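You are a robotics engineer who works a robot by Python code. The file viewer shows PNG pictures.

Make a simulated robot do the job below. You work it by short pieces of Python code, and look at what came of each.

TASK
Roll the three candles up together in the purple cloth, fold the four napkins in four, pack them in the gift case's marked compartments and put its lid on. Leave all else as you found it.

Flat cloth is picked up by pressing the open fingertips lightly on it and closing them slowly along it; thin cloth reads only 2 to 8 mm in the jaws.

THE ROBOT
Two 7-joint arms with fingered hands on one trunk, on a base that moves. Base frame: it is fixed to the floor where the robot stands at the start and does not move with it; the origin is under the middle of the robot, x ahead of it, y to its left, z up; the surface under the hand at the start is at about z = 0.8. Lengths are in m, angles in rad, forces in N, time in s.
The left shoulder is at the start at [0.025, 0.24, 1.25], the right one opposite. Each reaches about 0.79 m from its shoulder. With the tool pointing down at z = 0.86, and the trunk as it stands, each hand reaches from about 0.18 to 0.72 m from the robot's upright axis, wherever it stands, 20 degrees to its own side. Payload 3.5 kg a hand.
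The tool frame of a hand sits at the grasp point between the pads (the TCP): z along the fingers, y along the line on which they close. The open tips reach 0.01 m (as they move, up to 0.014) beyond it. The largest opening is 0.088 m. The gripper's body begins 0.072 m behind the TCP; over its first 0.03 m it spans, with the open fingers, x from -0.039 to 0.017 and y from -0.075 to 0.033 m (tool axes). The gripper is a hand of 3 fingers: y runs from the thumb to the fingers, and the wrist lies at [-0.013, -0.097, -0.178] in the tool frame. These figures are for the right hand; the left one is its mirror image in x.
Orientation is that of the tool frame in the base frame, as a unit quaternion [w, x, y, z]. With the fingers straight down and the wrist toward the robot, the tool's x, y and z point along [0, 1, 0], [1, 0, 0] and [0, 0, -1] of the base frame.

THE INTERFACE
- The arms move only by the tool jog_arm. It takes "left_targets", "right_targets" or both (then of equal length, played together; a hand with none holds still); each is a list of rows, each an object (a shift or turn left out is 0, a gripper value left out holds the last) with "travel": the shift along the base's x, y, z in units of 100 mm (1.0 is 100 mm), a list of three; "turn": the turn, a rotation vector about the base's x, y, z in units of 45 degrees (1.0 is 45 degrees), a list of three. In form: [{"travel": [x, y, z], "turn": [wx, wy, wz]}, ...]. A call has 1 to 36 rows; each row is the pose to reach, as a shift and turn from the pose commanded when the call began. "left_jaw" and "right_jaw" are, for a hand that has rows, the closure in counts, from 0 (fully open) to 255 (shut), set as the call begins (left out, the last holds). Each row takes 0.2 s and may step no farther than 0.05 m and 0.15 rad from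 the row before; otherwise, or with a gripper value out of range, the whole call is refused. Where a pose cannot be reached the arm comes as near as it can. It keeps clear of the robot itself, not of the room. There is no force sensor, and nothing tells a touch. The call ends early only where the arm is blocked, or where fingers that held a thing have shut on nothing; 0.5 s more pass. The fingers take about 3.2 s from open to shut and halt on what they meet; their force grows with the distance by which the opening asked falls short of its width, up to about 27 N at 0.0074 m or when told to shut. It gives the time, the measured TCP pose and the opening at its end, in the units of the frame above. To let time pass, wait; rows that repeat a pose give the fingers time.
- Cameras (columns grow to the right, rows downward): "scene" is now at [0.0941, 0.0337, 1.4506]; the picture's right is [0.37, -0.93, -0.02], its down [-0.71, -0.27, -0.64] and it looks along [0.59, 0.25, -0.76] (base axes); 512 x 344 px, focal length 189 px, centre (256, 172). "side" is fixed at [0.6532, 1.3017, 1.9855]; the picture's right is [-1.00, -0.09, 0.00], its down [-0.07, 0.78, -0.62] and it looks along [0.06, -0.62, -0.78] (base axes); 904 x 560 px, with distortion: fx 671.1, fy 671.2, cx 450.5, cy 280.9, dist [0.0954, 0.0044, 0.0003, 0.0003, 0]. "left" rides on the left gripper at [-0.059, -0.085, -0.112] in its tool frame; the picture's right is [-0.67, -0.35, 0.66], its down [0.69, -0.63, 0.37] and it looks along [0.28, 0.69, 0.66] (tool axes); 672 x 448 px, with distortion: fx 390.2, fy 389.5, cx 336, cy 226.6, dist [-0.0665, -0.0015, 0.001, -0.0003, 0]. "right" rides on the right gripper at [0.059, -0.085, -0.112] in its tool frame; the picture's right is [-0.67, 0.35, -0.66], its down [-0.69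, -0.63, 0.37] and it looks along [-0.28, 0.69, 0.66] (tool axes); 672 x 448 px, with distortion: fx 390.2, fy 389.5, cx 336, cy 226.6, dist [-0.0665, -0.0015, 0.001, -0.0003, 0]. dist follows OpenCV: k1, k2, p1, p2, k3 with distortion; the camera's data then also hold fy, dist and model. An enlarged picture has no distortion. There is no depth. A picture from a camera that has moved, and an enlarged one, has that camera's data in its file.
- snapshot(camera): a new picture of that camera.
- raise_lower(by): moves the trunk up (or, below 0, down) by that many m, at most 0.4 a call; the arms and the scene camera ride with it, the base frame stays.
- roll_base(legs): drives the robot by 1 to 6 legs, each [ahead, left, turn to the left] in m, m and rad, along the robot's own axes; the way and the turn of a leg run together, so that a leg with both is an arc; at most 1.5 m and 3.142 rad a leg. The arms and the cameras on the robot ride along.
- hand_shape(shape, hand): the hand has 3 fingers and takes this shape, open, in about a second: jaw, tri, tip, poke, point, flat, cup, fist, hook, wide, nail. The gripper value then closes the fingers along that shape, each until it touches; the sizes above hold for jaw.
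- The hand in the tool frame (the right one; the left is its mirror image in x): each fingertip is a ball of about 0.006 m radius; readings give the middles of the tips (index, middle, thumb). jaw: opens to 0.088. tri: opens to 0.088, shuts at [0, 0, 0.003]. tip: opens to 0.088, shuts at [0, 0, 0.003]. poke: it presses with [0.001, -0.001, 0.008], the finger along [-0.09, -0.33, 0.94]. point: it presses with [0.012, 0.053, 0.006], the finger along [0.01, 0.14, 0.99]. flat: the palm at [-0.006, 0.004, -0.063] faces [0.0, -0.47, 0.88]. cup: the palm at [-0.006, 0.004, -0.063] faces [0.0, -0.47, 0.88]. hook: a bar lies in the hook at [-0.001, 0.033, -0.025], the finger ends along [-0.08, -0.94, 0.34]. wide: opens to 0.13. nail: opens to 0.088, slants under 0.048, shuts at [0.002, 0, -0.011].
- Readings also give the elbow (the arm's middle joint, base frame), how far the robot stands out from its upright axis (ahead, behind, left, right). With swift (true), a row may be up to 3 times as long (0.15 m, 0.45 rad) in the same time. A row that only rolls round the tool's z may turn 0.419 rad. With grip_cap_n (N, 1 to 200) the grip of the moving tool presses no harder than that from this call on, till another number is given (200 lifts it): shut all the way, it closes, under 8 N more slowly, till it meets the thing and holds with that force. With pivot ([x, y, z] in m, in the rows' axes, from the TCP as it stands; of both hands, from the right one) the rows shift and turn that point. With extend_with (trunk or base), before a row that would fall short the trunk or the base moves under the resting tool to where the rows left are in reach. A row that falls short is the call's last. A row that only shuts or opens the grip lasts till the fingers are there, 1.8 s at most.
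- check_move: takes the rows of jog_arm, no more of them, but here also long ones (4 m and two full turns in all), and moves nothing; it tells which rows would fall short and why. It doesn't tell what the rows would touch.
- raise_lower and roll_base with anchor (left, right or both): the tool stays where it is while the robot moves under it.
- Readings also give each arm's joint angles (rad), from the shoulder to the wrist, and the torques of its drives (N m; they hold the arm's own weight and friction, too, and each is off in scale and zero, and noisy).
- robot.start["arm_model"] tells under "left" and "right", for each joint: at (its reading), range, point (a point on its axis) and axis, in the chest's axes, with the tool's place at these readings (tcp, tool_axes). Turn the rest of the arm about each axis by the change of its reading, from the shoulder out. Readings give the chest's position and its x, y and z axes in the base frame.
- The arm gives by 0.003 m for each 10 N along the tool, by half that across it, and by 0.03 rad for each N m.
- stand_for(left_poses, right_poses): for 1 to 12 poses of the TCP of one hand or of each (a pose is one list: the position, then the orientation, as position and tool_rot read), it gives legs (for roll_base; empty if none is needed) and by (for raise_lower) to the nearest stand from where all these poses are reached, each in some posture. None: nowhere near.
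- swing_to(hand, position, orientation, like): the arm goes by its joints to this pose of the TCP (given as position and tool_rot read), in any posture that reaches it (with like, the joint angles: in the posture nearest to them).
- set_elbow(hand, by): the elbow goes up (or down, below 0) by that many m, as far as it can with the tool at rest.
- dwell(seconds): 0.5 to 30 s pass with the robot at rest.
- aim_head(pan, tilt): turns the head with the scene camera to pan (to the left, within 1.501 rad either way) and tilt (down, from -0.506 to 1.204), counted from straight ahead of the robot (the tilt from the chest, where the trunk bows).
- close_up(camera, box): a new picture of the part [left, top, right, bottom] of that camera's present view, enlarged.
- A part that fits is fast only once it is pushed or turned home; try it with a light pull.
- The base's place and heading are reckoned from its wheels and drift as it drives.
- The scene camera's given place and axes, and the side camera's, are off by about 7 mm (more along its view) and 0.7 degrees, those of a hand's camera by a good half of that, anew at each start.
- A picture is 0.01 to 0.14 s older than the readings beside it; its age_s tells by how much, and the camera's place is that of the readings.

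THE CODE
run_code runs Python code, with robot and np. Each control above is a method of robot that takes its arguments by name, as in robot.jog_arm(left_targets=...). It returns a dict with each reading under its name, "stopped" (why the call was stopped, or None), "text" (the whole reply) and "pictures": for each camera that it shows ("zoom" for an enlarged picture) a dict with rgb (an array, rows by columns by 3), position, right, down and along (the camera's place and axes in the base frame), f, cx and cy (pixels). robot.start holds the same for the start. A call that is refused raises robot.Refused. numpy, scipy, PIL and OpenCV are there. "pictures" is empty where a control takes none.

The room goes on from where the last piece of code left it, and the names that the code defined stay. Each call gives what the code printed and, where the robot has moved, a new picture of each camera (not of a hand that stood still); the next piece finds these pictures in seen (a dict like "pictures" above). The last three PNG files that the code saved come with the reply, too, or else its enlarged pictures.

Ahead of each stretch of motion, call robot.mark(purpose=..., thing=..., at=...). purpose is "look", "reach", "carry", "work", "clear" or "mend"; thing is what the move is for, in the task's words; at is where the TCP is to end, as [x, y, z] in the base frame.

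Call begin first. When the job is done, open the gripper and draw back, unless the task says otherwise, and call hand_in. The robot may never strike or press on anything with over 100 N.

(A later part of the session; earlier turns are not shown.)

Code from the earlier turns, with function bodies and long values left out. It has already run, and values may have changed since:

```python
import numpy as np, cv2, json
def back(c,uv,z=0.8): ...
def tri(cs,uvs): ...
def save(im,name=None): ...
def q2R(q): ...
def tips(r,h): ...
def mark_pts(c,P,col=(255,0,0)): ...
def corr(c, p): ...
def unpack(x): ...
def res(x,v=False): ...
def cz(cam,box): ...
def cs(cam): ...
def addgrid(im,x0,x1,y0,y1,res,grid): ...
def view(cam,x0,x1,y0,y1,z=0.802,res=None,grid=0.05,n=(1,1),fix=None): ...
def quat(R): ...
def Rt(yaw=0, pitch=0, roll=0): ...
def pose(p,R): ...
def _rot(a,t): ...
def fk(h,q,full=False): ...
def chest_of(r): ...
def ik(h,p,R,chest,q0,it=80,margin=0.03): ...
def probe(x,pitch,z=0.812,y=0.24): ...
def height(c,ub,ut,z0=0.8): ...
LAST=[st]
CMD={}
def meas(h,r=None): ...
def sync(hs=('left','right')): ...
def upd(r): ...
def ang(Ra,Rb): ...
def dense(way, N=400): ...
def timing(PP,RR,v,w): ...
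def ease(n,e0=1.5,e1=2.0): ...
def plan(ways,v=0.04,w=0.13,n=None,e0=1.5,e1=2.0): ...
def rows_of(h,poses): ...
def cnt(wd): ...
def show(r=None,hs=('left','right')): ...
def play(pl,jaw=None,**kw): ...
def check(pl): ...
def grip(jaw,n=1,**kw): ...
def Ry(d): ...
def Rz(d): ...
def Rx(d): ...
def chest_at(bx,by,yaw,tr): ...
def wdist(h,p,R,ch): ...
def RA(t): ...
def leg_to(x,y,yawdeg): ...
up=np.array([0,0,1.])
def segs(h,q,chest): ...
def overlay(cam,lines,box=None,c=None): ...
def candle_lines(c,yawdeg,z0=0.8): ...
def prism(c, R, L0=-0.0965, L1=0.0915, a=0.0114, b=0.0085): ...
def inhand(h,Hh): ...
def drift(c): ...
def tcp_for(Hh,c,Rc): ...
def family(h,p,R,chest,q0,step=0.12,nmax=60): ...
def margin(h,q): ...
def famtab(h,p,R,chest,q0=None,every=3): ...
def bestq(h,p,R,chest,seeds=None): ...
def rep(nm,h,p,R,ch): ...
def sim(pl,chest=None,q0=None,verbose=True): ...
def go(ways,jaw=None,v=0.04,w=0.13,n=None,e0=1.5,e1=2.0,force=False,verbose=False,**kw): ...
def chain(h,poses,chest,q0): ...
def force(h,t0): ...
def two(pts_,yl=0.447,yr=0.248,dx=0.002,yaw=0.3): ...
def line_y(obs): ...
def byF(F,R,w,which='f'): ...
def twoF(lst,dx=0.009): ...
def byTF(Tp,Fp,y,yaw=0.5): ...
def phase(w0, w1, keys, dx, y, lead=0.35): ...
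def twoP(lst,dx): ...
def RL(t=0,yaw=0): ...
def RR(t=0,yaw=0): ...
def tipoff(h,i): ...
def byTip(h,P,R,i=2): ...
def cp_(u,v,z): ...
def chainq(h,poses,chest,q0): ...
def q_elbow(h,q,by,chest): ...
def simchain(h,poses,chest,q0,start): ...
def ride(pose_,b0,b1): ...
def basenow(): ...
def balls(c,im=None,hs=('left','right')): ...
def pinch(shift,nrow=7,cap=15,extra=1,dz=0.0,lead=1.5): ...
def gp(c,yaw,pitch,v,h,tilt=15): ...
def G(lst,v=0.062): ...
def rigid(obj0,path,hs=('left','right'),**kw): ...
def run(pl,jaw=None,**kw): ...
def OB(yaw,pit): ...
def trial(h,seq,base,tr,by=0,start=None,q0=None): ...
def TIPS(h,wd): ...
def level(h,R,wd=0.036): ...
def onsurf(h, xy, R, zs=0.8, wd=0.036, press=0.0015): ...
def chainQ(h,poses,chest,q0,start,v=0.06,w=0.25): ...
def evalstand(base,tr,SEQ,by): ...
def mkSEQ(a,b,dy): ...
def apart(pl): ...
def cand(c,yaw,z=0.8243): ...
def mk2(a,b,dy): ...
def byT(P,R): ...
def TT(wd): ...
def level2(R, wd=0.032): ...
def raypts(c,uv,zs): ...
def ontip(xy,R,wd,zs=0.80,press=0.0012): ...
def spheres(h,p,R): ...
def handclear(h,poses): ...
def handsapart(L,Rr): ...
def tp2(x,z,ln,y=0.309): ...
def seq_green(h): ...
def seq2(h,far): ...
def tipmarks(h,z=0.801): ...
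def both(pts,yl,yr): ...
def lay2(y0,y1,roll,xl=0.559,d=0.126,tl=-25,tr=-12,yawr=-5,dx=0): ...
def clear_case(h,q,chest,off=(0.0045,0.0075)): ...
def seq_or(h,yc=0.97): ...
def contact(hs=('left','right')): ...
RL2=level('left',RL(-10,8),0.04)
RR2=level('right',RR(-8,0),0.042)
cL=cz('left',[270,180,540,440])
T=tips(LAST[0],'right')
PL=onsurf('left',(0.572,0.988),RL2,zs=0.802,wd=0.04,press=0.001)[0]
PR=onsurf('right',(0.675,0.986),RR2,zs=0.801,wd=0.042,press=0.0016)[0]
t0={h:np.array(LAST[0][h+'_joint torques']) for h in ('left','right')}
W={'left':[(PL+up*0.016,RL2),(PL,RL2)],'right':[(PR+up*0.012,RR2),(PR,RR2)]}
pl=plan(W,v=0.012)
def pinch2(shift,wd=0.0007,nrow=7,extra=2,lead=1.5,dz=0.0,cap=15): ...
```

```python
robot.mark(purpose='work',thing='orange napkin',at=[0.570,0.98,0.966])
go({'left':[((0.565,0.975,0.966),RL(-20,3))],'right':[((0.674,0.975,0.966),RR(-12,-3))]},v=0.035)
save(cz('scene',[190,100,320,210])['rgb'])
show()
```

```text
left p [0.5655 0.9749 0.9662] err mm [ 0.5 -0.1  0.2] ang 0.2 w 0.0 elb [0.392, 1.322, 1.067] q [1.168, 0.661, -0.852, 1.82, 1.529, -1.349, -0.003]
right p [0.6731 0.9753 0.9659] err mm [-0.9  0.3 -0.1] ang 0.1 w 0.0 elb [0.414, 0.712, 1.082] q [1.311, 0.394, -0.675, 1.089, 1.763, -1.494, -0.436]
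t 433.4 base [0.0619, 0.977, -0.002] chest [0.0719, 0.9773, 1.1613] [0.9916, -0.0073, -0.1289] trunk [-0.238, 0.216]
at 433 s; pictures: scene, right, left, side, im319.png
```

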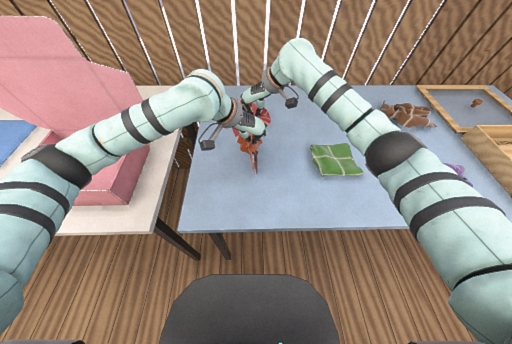

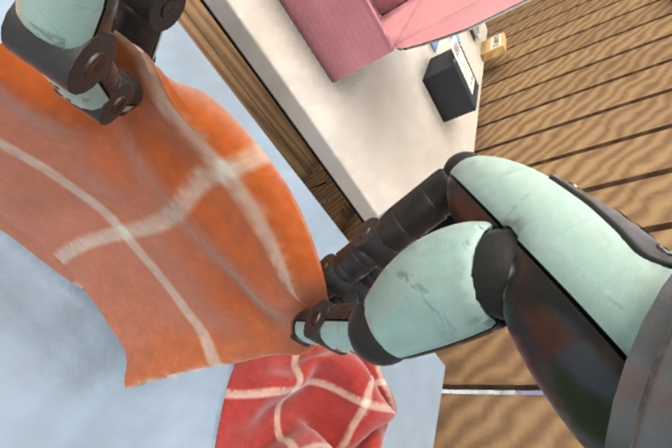

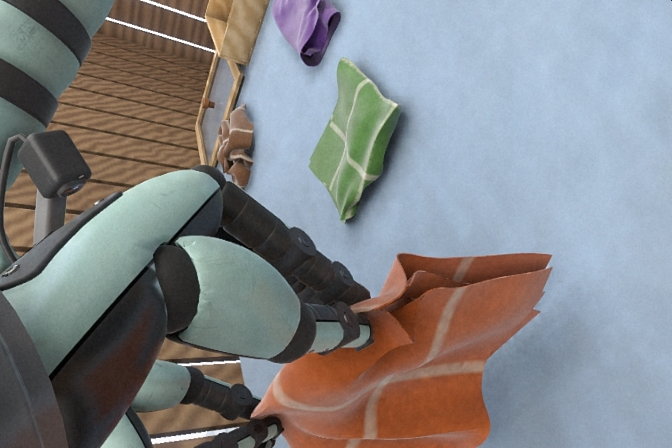

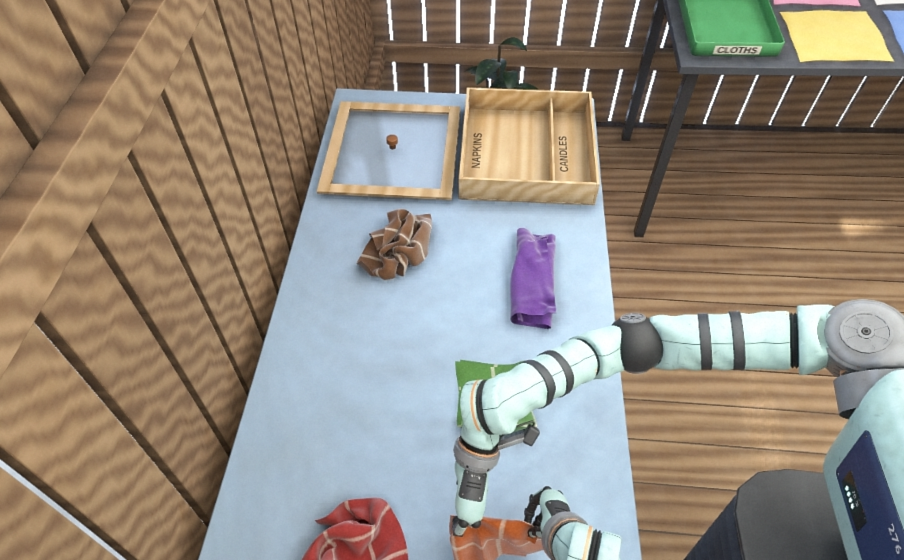

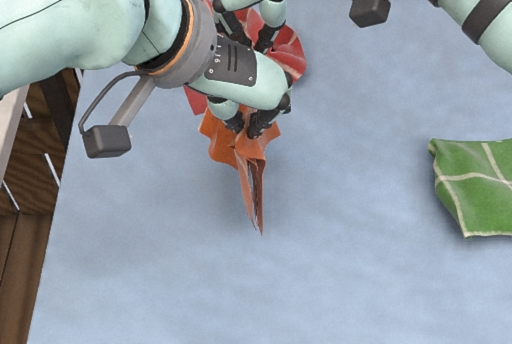

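```python
save(view('scene',0.36,0.78,0.45,0.92,z=0.803,grid=0.02))
def lay3(y0,y1,roll,xl,d,RLo,RRo,zend=0.820,ztop=0.966):
    s=np.sign(y1-y0); o={}
    for h,x,R in (('left',xl,RLo),('right',xl+d,RRo)):
        f=lambda a,z,r:(np.array([x,y0+(y1-y0)*a,z]),Rx(-s*r)@R)
        o[h]=[f(0,ztop,0),f(0.28,ztop-0.033,roll*0.3),f(0.58,zend+0.058,roll*0.6),f(0.82,zend+0.018,roll*0.9),f(1,zend,roll)]
    return o
b0=basenow()
for base in ((-0.093,0.847,0),(-0.07,0.82,0),(-0.05,0.80,0),(-0.03,0.80,0)):
    ch=chest_at(*base,-0.09); W=lay3(0.85,0.665,24,0.413,0.112,RL(-20,3),RR(-12,-3)); print(base)
    for h in W:
        st=ride(CMD[h],b0,base); r=chainQ(h,W[h],ch,LAST[0][h+'_joint angles'],st); print('   ',h,'%.3f %.2f q%d cl%.2f q6 %.2f'%(r['worst'],r['mg'],r['j'],r['cl'],r['q6']),handclear(h,W[h]))
```

```text
(-0.093, 0.847, 0)
    left 0.000 0.18 q2 cl0.21 q6 1.28 (np.float64(0.482), np.float64(0.026))
    right 0.000 0.61 q4 cl0.14 q6 1.39 (np.float64(0.344), np.float64(0.028))
(-0.07, 0.82, 0)
    left 0.000 0.35 q2 cl0.21 q6 1.35 (np.float64(0.482), np.float64(0.026))
    right 0.000 0.73 q5 cl0.14 q6 1.33 (np.float64(0.344), np.float64(0.028))
(-0.05, 0.8, 0)
    left 0.000 0.44 q2 cl0.21 q6 1.35 (np.float64(0.482), np.float64(0.026))
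    right 0.000 0.78 q5 cl0.14 q6 1.28 (np.float64(0.344), np.float64(0.028))
(-0.03, 0.8, 0)
    left 0.000 0.39 q4 cl0.21 q6 1.35 (np.float64(0.482), np.float64(0.026))
    right 0.000 0.79 q2 cl0.14 q6 1.25 (np.float64(0.344), np.float64(0.028))
at 436 s; pictures: im320.png
```

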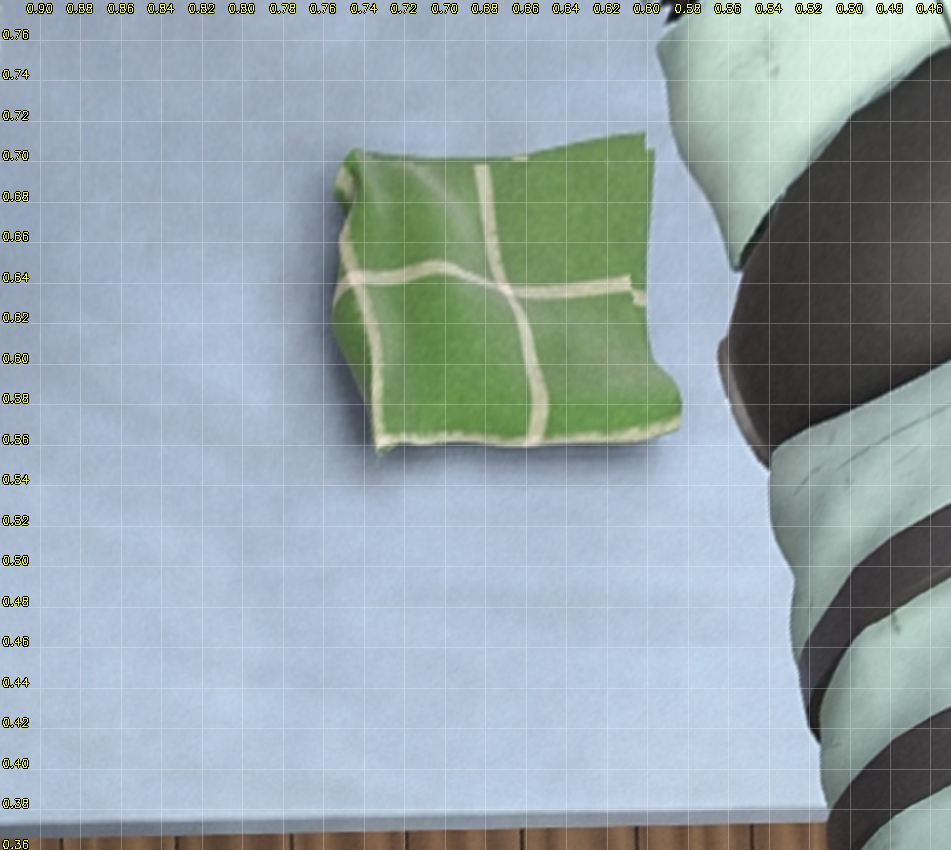

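```python
robot.mark(purpose='work',thing='orange napkin',at=[0.412,0.668,0.82])
upd(robot.roll_base(legs=[leg_to(-0.06,0.81,0)])); sync()
show()
save(view('scene',0.36,0.78,0.45,0.92,z=0.803,grid=0.02))
```

```text
left p [0.4416 0.8122 0.9658] err mm [0. 0. 0.] ang 0.0 w 0.0 elb [0.266, 1.159, 1.067] q [1.166, 0.661, -0.852, 1.82, 1.529, -1.347, -0.005]
right p [0.5493 0.813  0.9661] err mm [0. 0. 0.] ang 0.0 w 0.0 elb [0.292, 0.549, 1.082] q [1.311, 0.394, -0.674, 1.087, 1.765, -1.494, -0.438]
t 438.0 base [-0.0652, 0.8123, 0.006] chest [-0.0522, 0.8114, 1.1613] [0.9917, -0.0008, -0.1285] trunk [-0.238, 0.217]
at 438 s; pictures: scene, right, left, side, im321.png
```

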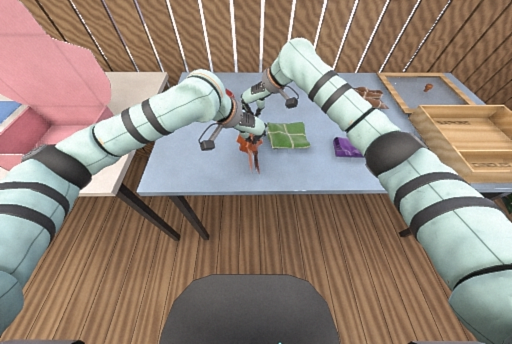

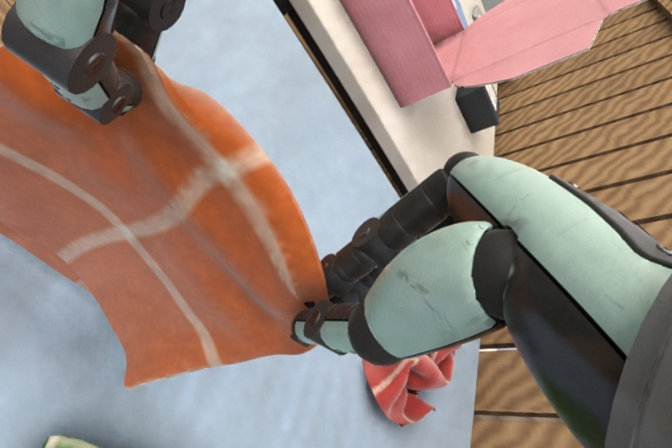

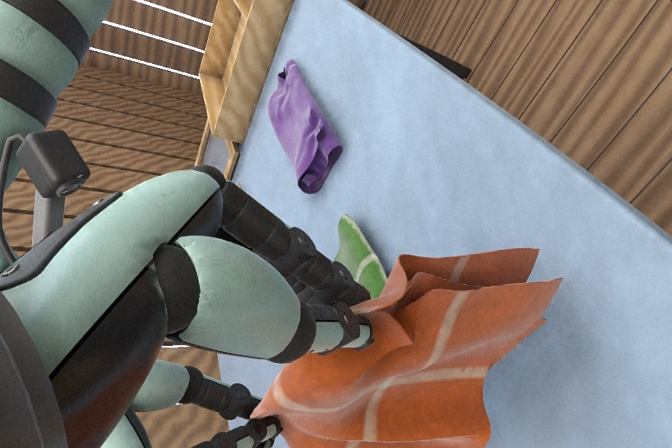

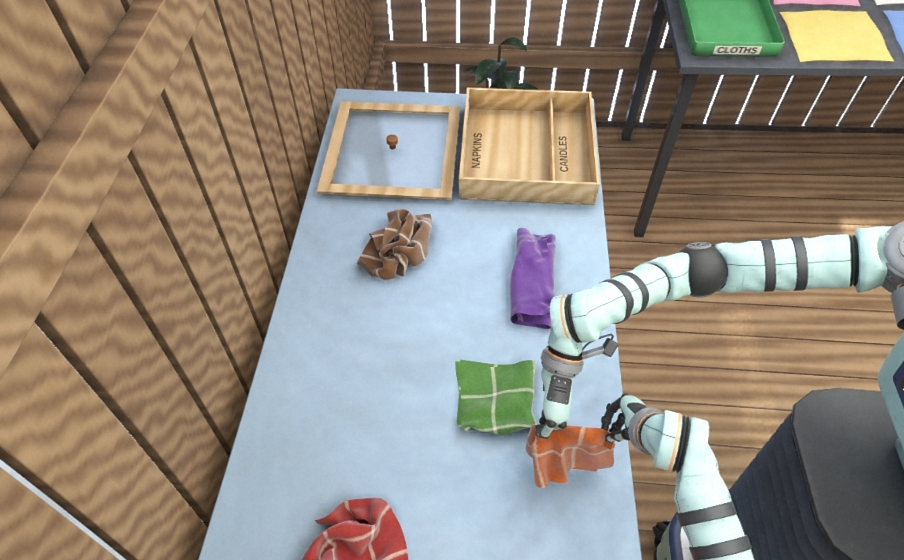

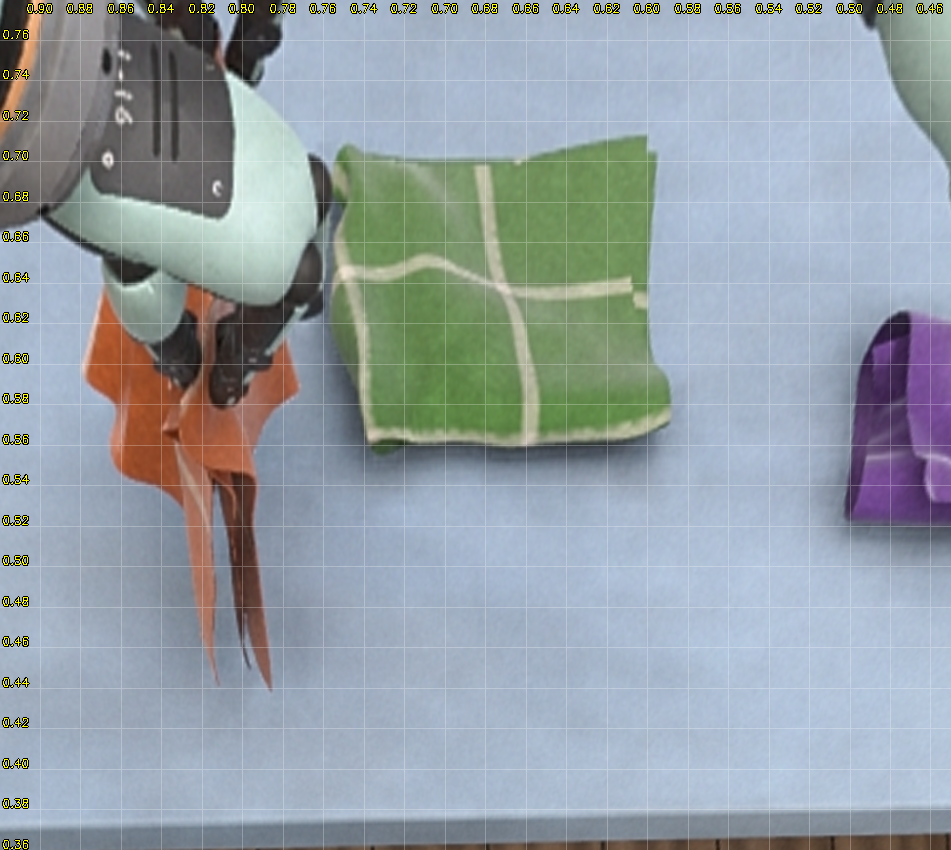

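```python
W=lay3(0.868,0.668,24,0.413,0.111,RL(-20,3),RR(-12,-3),ztop=0.958)
go({h:W[h][:1] for h in W},v=0.03)
go({h:W[h][1:] for h in W},v=0.028)
show()
save(cz('side',[500,370,650,490])['rgb'])
```

```text
left p [0.413  0.6682 0.8194] err mm [ 0.   0.2 -0.6] ang 0.4 w 0.0 elb [0.263, 0.956, 1.043] q [1.307, 0.0, -1.203, 1.127, 1.241, -1.454, 0.105]
right p [0.523  0.6674 0.82  ] err mm [-1.  -0.6  0. ] ang 0.2 w 0.0 elb [0.208, 0.468, 0.972] q [0.803, 0.506, -0.34, 1.005, 2.098, -1.405, -1.157]
t 444.1 base [-0.0652, 0.8124, 0.006] chest [-0.0529, 0.8102, 1.1621] [0.9919, -0.0005, -0.1273] trunk [-0.238, 0.217]
at 444 s; pictures: scene, right, left, side, im322.png
```

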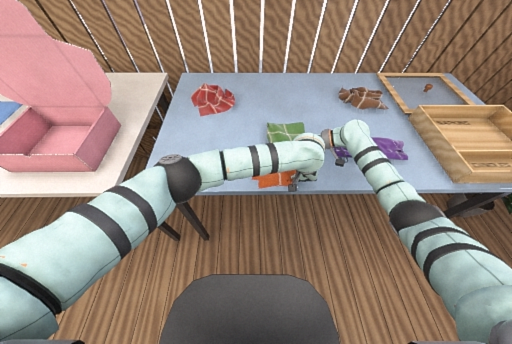

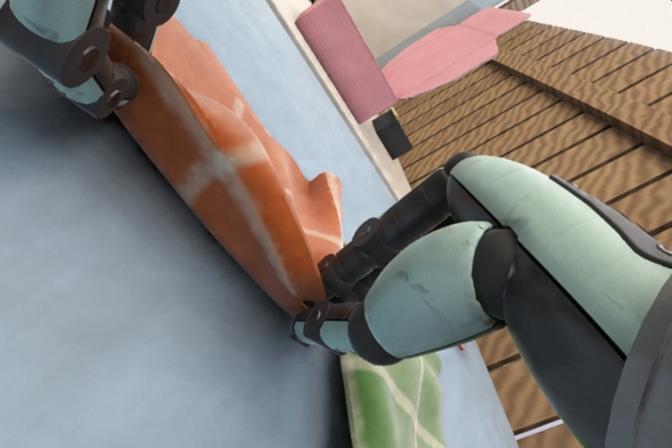

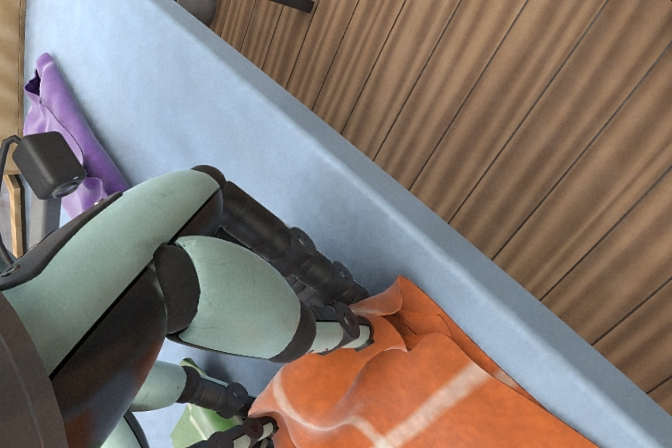

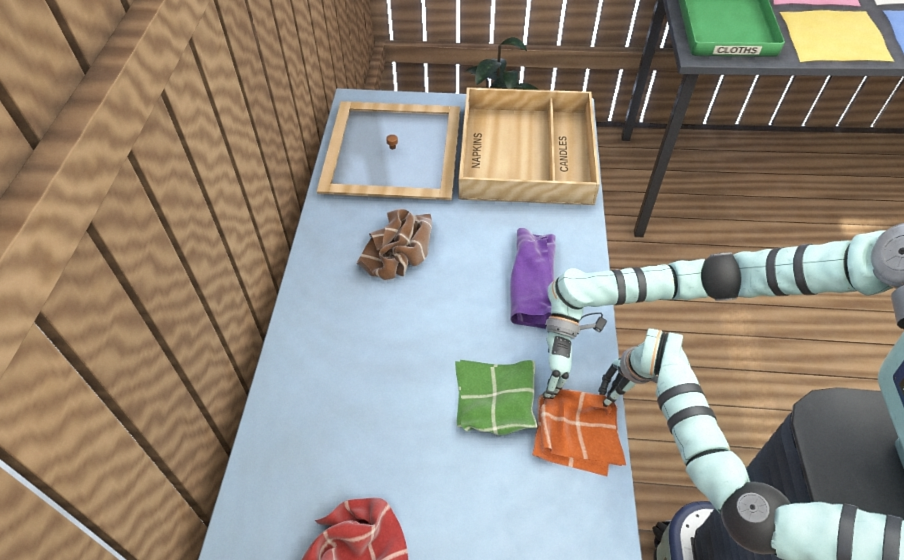

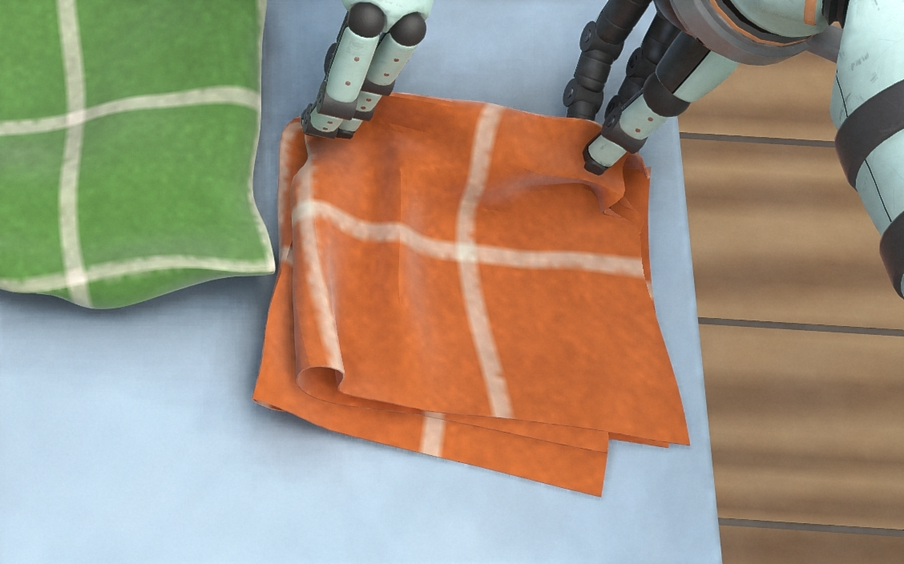

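```python
robot.mark(purpose='clear',thing='orange napkin',at=[0.45,0.93,0.93])
grip({'left':0.02,'right':0.02},n=2)
pl_,Rl_=CMD['left']; pr_,Rr_=CMD['right']
W={'left':[(pl_+[0,-0.008,0.024],Rl_),(pl_+[0.005,0.02,0.075],RL(-20,10)),((0.47,0.92,0.93),RL(-20,35))],
   'right':[(pr_+[0,-0.012,0.024],Rr_),(pr_+[0,-0.02,0.075],RR(-15,-15)),((0.50,0.69,0.93),RR(-18,-35))]}
pl=plan(W); print(handsapart(pl['left'],pl['right']).min())
run(pl,jaw={'left':0.034,'right':0.034})
show()
save(view('side',0.36,0.60,0.62,0.88,z=0.805,grid=0.02,fix=drift))
save(view('scene',0.36,0.60,0.62,0.88,z=0.805,grid=0.02))
```

```text
0.042
left OK rows 12 worst 0.0001 q [ 1.    0.84 -0.82  1.92  1.21 -1.39  0.48] elbow [0.228 1.214 1.053] arm to case/table [0.271 0.227] limit 2 0.4 step 0.14
right OK rows 12 worst 0.0001 q [ 0.95  0.73 -0.67  1.77  1.27 -1.45  0.32] elbow [0.23  0.424 1.028] arm to case/table [0.373 0.15 ] limit 4 0.74 step 0.2
arms apart 0.098
left p [0.4703 0.9203 0.9301] err mm [0.3 0.3 0.1] ang 0.2 w 0.0338 elb [0.227, 1.216, 1.053] q [1.004, 0.833, -0.824, 1.927, 1.21, -1.401, 0.494]
right p [0.5004 0.6905 0.9295] err mm [ 0.4  0.5 -0.5] ang 0.4 w 0.0324 elb [0.225, 0.425, 1.027] q [0.941, 0.73, -0.653, 1.78, 1.267, -1.45, 0.305]
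t 449.5 base [-0.0652, 0.8124, 0.006] chest [-0.0527, 0.8116, 1.1621] [0.9918, -0.0007, -0.1275] trunk [-0.238, 0.217]
at 450 s; pictures: scene, right, left, side, im323.png, im324.png
```

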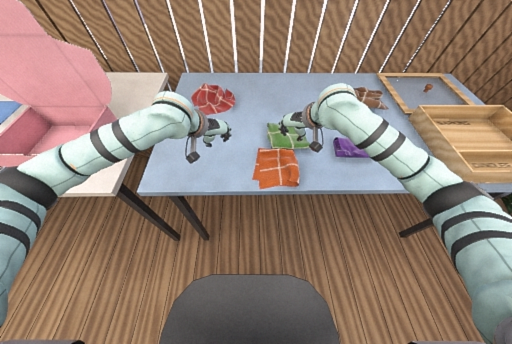

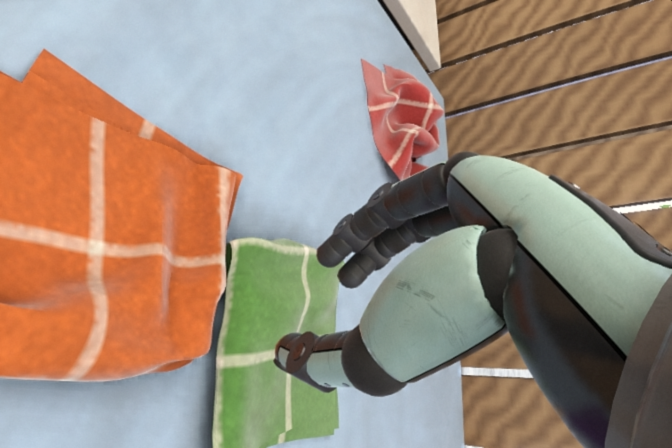

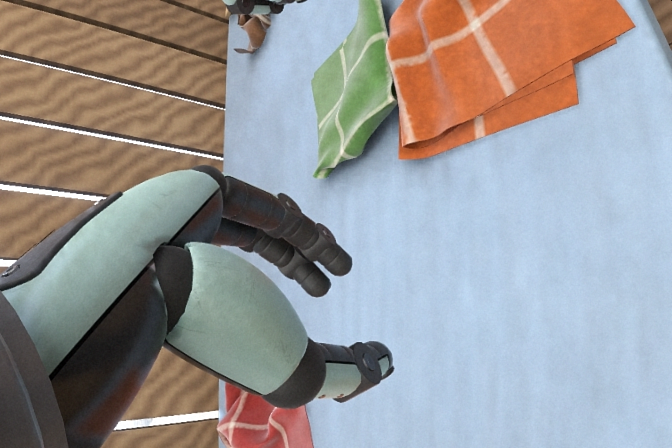

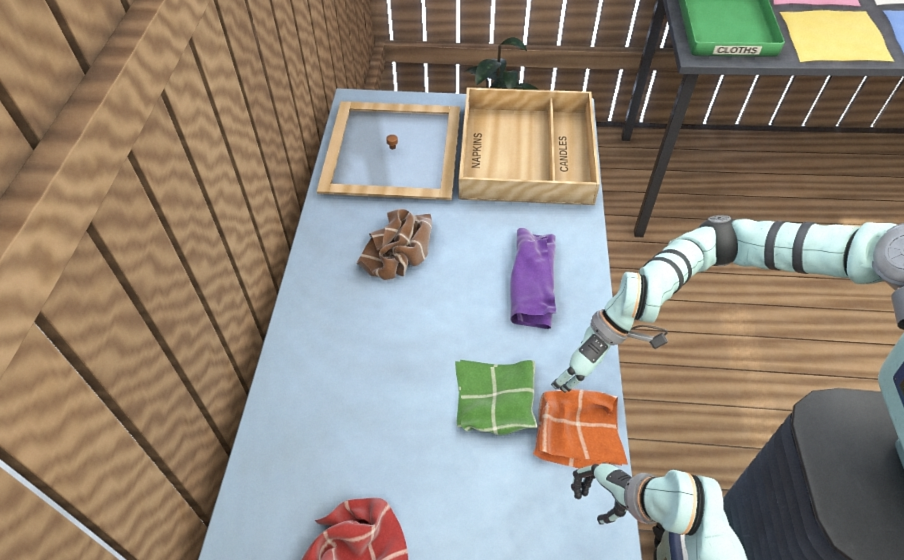

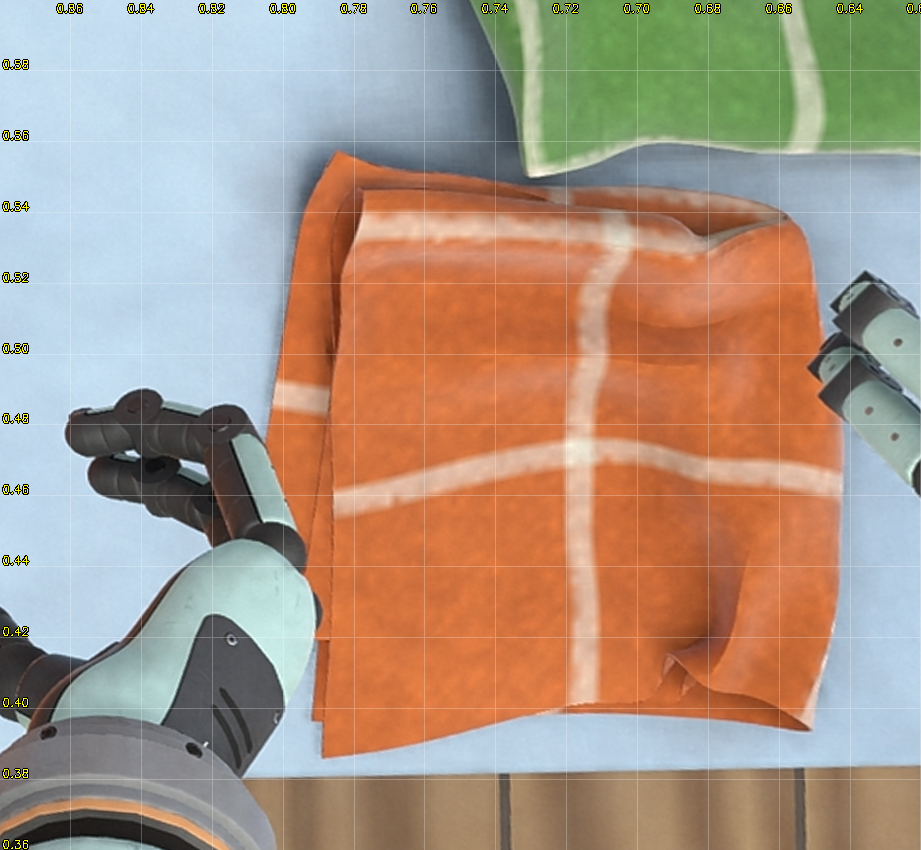

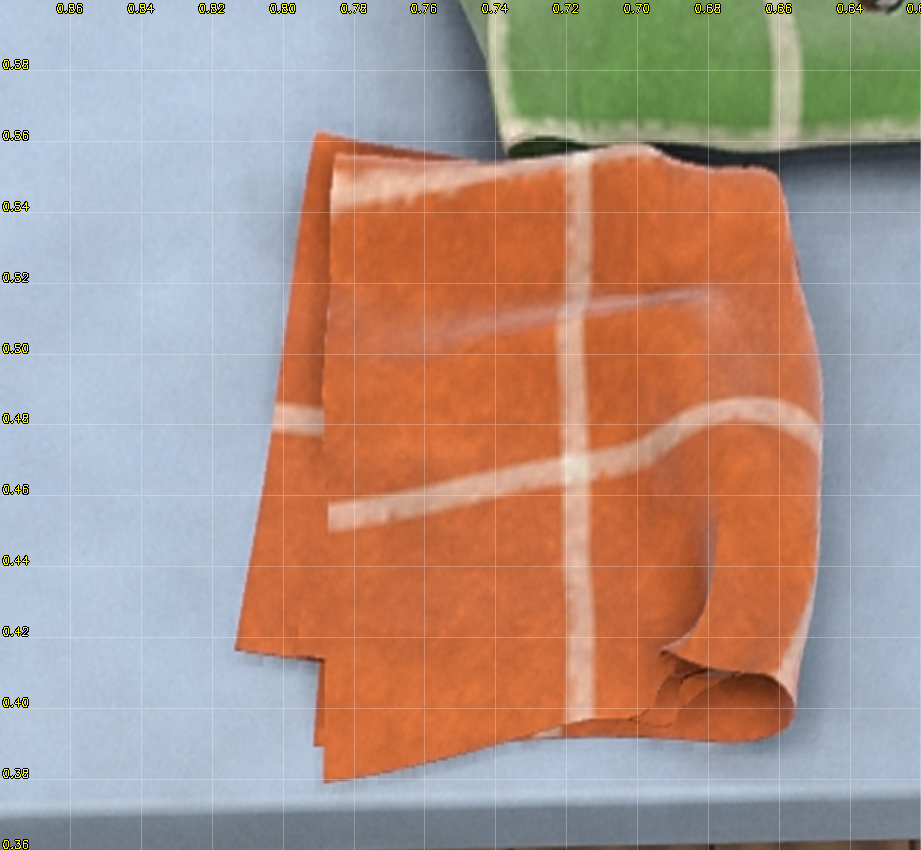

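```python
cS=cz('scene',[180,72,250,128]); save(cS['rgb'])
cR=cz('right',[335,45,470,195]); save(cR['rgb'])
cD=cz('side',[290,485,420,560]); save(cD['rgb'])
```

```text
at 450 s; pictures: im325.png, im326.png, im327.png
```

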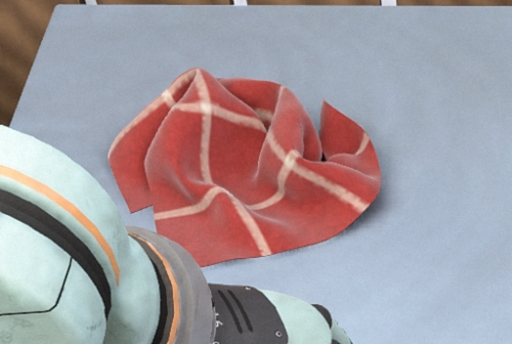

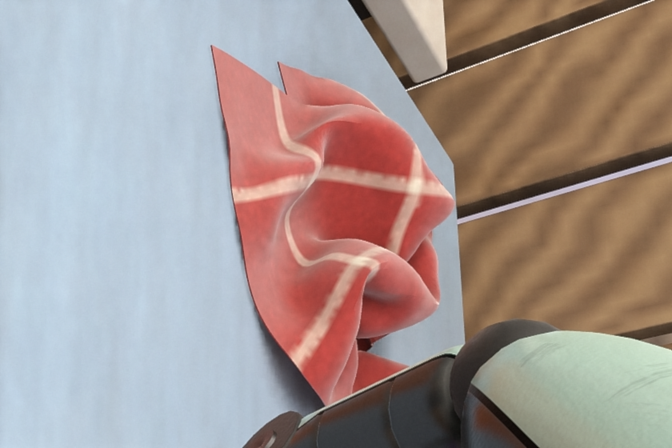

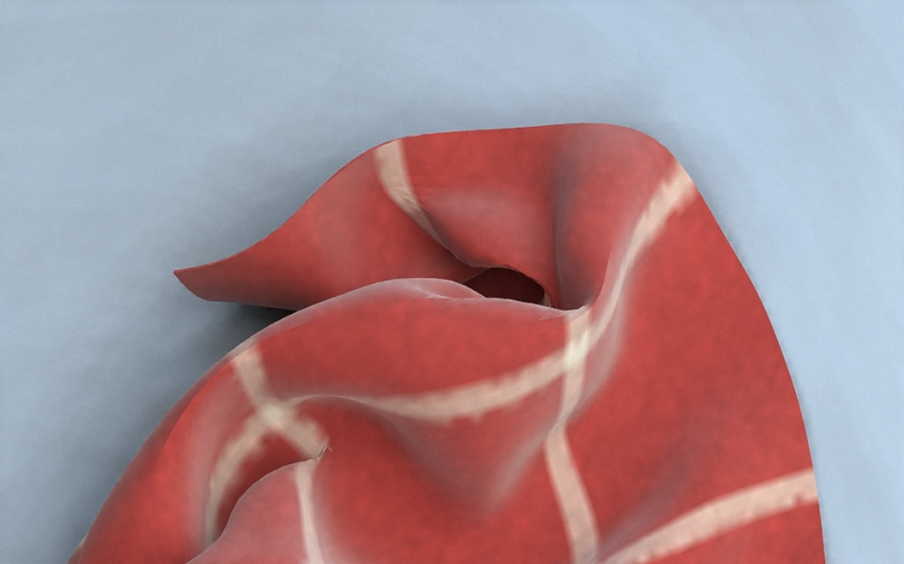

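```python
cDd=drift(cD)
print('C',tri([cS,cDd],[(324,100),(175,272)]))
print('stripe3',tri([cS,cDd],[(366,134),(390,143)]))
print('stripe2',tri([cS,cDd],[(365,210),(688,175)]))
print('stripe1',tri([cS,cDd],[(268,255),(814,483)]), back(cS,(268,255),0.801),back(cDd,(814,483),0.801))
print('A',back(cR,(212,45),0.801),'B',back(cR,(279,62),0.801),back(cS,(130,213),0.801))
```

```text
C (array([0.9275, 0.9457, 0.8224]), [0.0021237414586732055, 0.002123741458672892])
stripe3 (array([0.8807, 0.9094, 0.8237]), [0.001743488415076635, 0.0017434884150764323])
stripe2 (array([0.8072, 0.9059, 0.8097]), [0.0018211575317202916, 0.0018211575317205173])
stripe1 (array([0.7669, 0.9746, 0.7997]), [0.0015512786165212053, 0.001551278616521274]) [[0.764  0.9753 0.801 ]] [[0.7675 0.9735 0.801 ]]
A [[0.7444 1.0425 0.801 ]] B [[0.8126 1.082  0.801 ]] [[0.8099 1.0837 0.801 ]]
at 450 s; pictures: none, as the robot has not moved
```

```python
save(view('scene',0.72,1.0,0.87,1.17,z=0.801,grid=0.02))
save(view('right',0.72,1.0,0.87,1.17,z=0.801,grid=0.02))
def seq_red(h,yc):
    if h=='right':
        R=Rt(22); A=[(np.array([0.768,1.043,0.87]),R),(np.array([0.768,1.043,0.81]),R)]; B=[(np.array([0.73,0.99,0.84]),Rt(50))]; s=-1; Rf=RR
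    else:
        R=RL(-10,30); A=[(np.array([0.83,1.07,0.87]),R),(np.array([0.83,1.07,0.81]),R)]; B=[(np.array([0.83,1.07,0.83]),R)]; s=1; Rf=RL
    y=yc+s*0.137
    C=[(np.array([0.72,y,0.98]),Rf(-25,s*10)),(np.array([0.66,y,1.11]),Rf(-45,s*10)),(np.array([0.58,y,1.11]),Rf(-45,s*10))]
    D=[(np.array([0.68,y,1.03]),Rf(-40,s*10)),(np.array([0.77,y,0.96]),Rf(-35,s*10))]
    E=[(np.array([0.69,y,0.92]),Rf(-30,s*10)),(np.array([0.62,y,0.815]),Rf(-12,s*5))]
    return [A,B,C,D,E]
for bx in (0.11,0.135):
  for by_ in (0.96,1.0):
    for tr in (-0.09,-0.12,-0.15):
        sc,o=evalstand((bx,by_,0),tr,{h:seq_red(h,1.0) for h in ('left','right')},{'left':0,'right':0})
        print(bx,by_,tr,round(sc,2),o)
```

```text
0.11 0.96 -0.09 -0.03 {'left': ['-0.03(q4,0.15)', '-0.02(q4,0.19)', '-0.00(q4,0.09)', '0.21(q4,0.09)', '0.30(q4,0.10)'], 'right': ['-0.01(q4,0.19)', '0.18(q4,0.19)', '0.19(q4,0.23)', '0.25(q4,0.25)', '0.58(q4,0.19)']}
0.11 0.96 -0.12 -0.26 {'left': ['-0.00(q4,0.13)', '-0.00(q4,0.18)', '-0.26(q4,0.10)', '-0.25(q4,0.10)', '-0.16(q4,0.08)'], 'right': ['0.40(q2,0.19)', '0.46(q2,0.19)', '0.19(q4,0.19)', '0.23(q4,0.22)', '0.64(q4,0.15)']}
0.11 0.96 -0.15 0.09 {'left': ['0.40(q4,0.11)', '0.59(q4,0.15)', '0.19(q4,0.09)', '0.22(q4,0.09)', '0.09(q4,0.06)'], 'right': ['0.50(q2,0.19)', '0.54(q2,0.17)', '0.20(q4,0.17)', '0.24(q4,0.20)', '0.52(q4,0.13)']}
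0.11 1.0 -0.09 -0.03 {'left': ['-0.03(q4,0.13)', '-0.03(q4,0.18)', '-0.01(q4,0.09)', '0.21(q4,0.08)', '0.26(q4,0.09)'], 'right': ['0.42(q2,0.19)', '0.48(q2,0.19)', '0.18(q4,0.21)', '0.23(q4,0.24)', '0.62(q4,0.18)']}
0.11 1.0 -0.12 -0.01 {'left': ['-0.01(q4,0.12)', '-0.01(q4,0.17)', '0.16(q4,0.08)', '0.21(q4,0.08)', '0.25(q4,0.09)'], 'right': ['0.53(q2,0.19)', '0.58(q2,0.19)', '0.17(q4,0.19)', '0.22(q4,0.22)', '0.65(q4,0.16)']}
0.11 1.0 -0.15 0.04 {'left': ['0.40(q4,0.11)', '0.57(q4,0.14)', '0.18(q4,0.08)', '0.22(q4,0.08)', '0.04(q4,0.05)'], 'right': ['0.61(q2,0.17)', '0.65(q2,0.17)', '0.18(q4,0.17)', '0.22(q4,0.20)', '0.54(q4,0.14)']}
0.135 0.96 -0.09 -0.28 {'left': ['-0.00(q4,0.13)', '-0.00(q4,0.19)', '-0.28(q4,0.10)', '-0.27(q4,0.09)', '-0.16(q4,0.08)'], 'right': ['0.37(q2,0.19)', '0.43(q2,0.19)', '0.11(q4,0.21)', '0.15(q4,0.24)', '0.61(q4,0.18)']}
0.135 0.96 -0.12 0.09 {'left': ['0.47(q4,0.12)', '0.55(q4,0.14)', '0.09(q4,0.09)', '0.13(q4,0.09)', '0.25(q4,0.09)'], 'right': ['0.47(q2,0.19)', '0.52(q2,0.18)', '0.10(q4,0.19)', '0.14(q4,0.22)', '0.60(q4,0.16)']}
0.135 0.96 -0.15 0.1 {'left': ['0.40(q4,0.11)', '0.47(q4,0.12)', '0.11(q4,0.08)', '0.14(q4,0.08)', '0.10(q4,0.06)'], 'right': ['0.55(q2,0.17)', '0.59(q2,0.16)', '0.12(q4,0.17)', '0.15(q4,0.20)', '0.52(q4,0.14)']}
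0.135 1.0 -0.09 -0.01 {'left': ['-0.01(q4,0.12)', '-0.00(q4,0.17)', '0.08(q4,0.08)', '0.13(q4,0.08)', '0.25(q4,0.09)'], 'right': ['0.50(q2,0.19)', '0.55(q2,0.19)', '0.09(q4,0.21)', '0.14(q4,0.24)', '0.60(q4,0.18)']}
0.135 1.0 -0.12 0.08 {'left': ['0.38(q4,0.11)', '0.53(q4,0.13)', '0.08(q4,0.08)', '0.12(q4,0.08)', '0.20(q4,0.08)'], 'right': ['0.58(q2,0.19)', '0.63(q2,0.18)', '0.08(q4,0.18)', '0.13(q4,0.22)', '0.59(q4,0.16)']}
0.135 1.0 -0.15 0.04 {'left': ['0.32(q4,0.10)', '0.43(q2,0.12)', '0.10(q4,0.07)', '0.13(q4,0.07)', '0.04(q4,0.05)'], 'right': ['0.64(q4,0.16)', '0.68(q2,0.16)', '0.10(q4,0.16)', '0.13(q4,0.20)', '0.51(q4,0.14)']}
at 450 s; pictures: im328.png, im329.png
```

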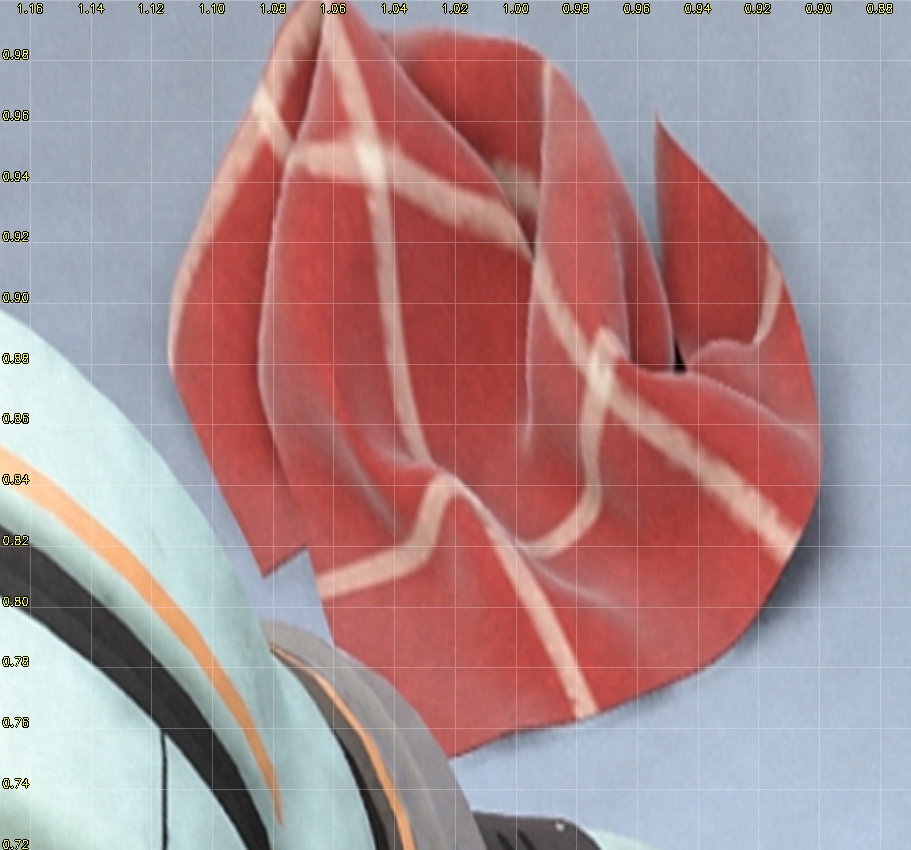

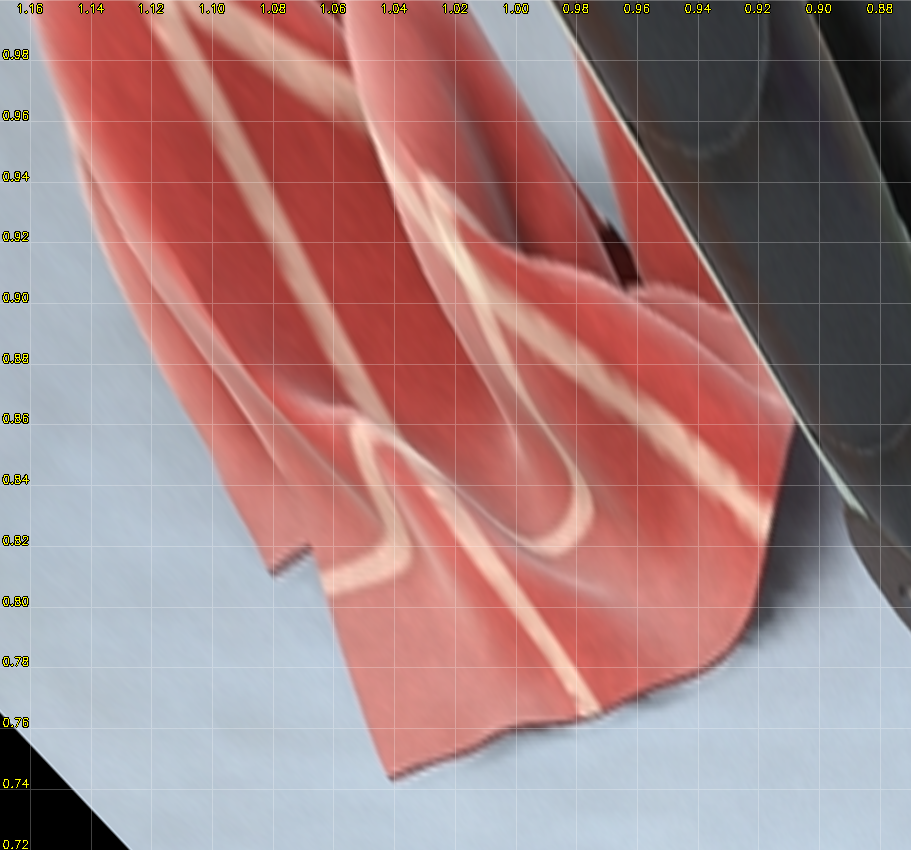

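```python
robot.mark(purpose='reach',thing='red napkin',at=[0.768,1.04,0.835])
upd(robot.roll_base(legs=[leg_to(0.125,0.97,0)])); sync()
upd(robot.raise_lower(by=-0.045)); sync()
show()
save(view('scene',0.72,1.0,0.87,1.17,z=0.801,grid=0.02))
save(view('right',0.72,0.90,0.95,1.15,z=0.801,grid=0.02))
save(view('left',0.72,0.90,0.95,1.15,z=0.801,grid=0.02))
```

```text
left p [0.6612 1.0727 0.8865] err mm [0. 0. 0.] ang 0.0 w 0.0338 elb [0.439, 1.381, 1.023] q [1.1, 0.916, -0.892, 2.009, 1.213, -1.379, 0.586]
right p [0.6905 0.8431 0.8857] err mm [0. 0. 0.] ang 0.0 w 0.0324 elb [0.435, 0.557, 1.015] q [1.082, 0.878, -0.813, 1.862, 1.293, -1.349, 0.422]
t 453.1 base [0.1232, 0.9649, -0.006] chest [0.1546, 0.9675, 1.1151] [0.9833, -0.007, -0.1819] trunk [-0.194, 0.261]
at 453 s; pictures: scene, right, left, side, im330.png, im331.png, im332.png
```

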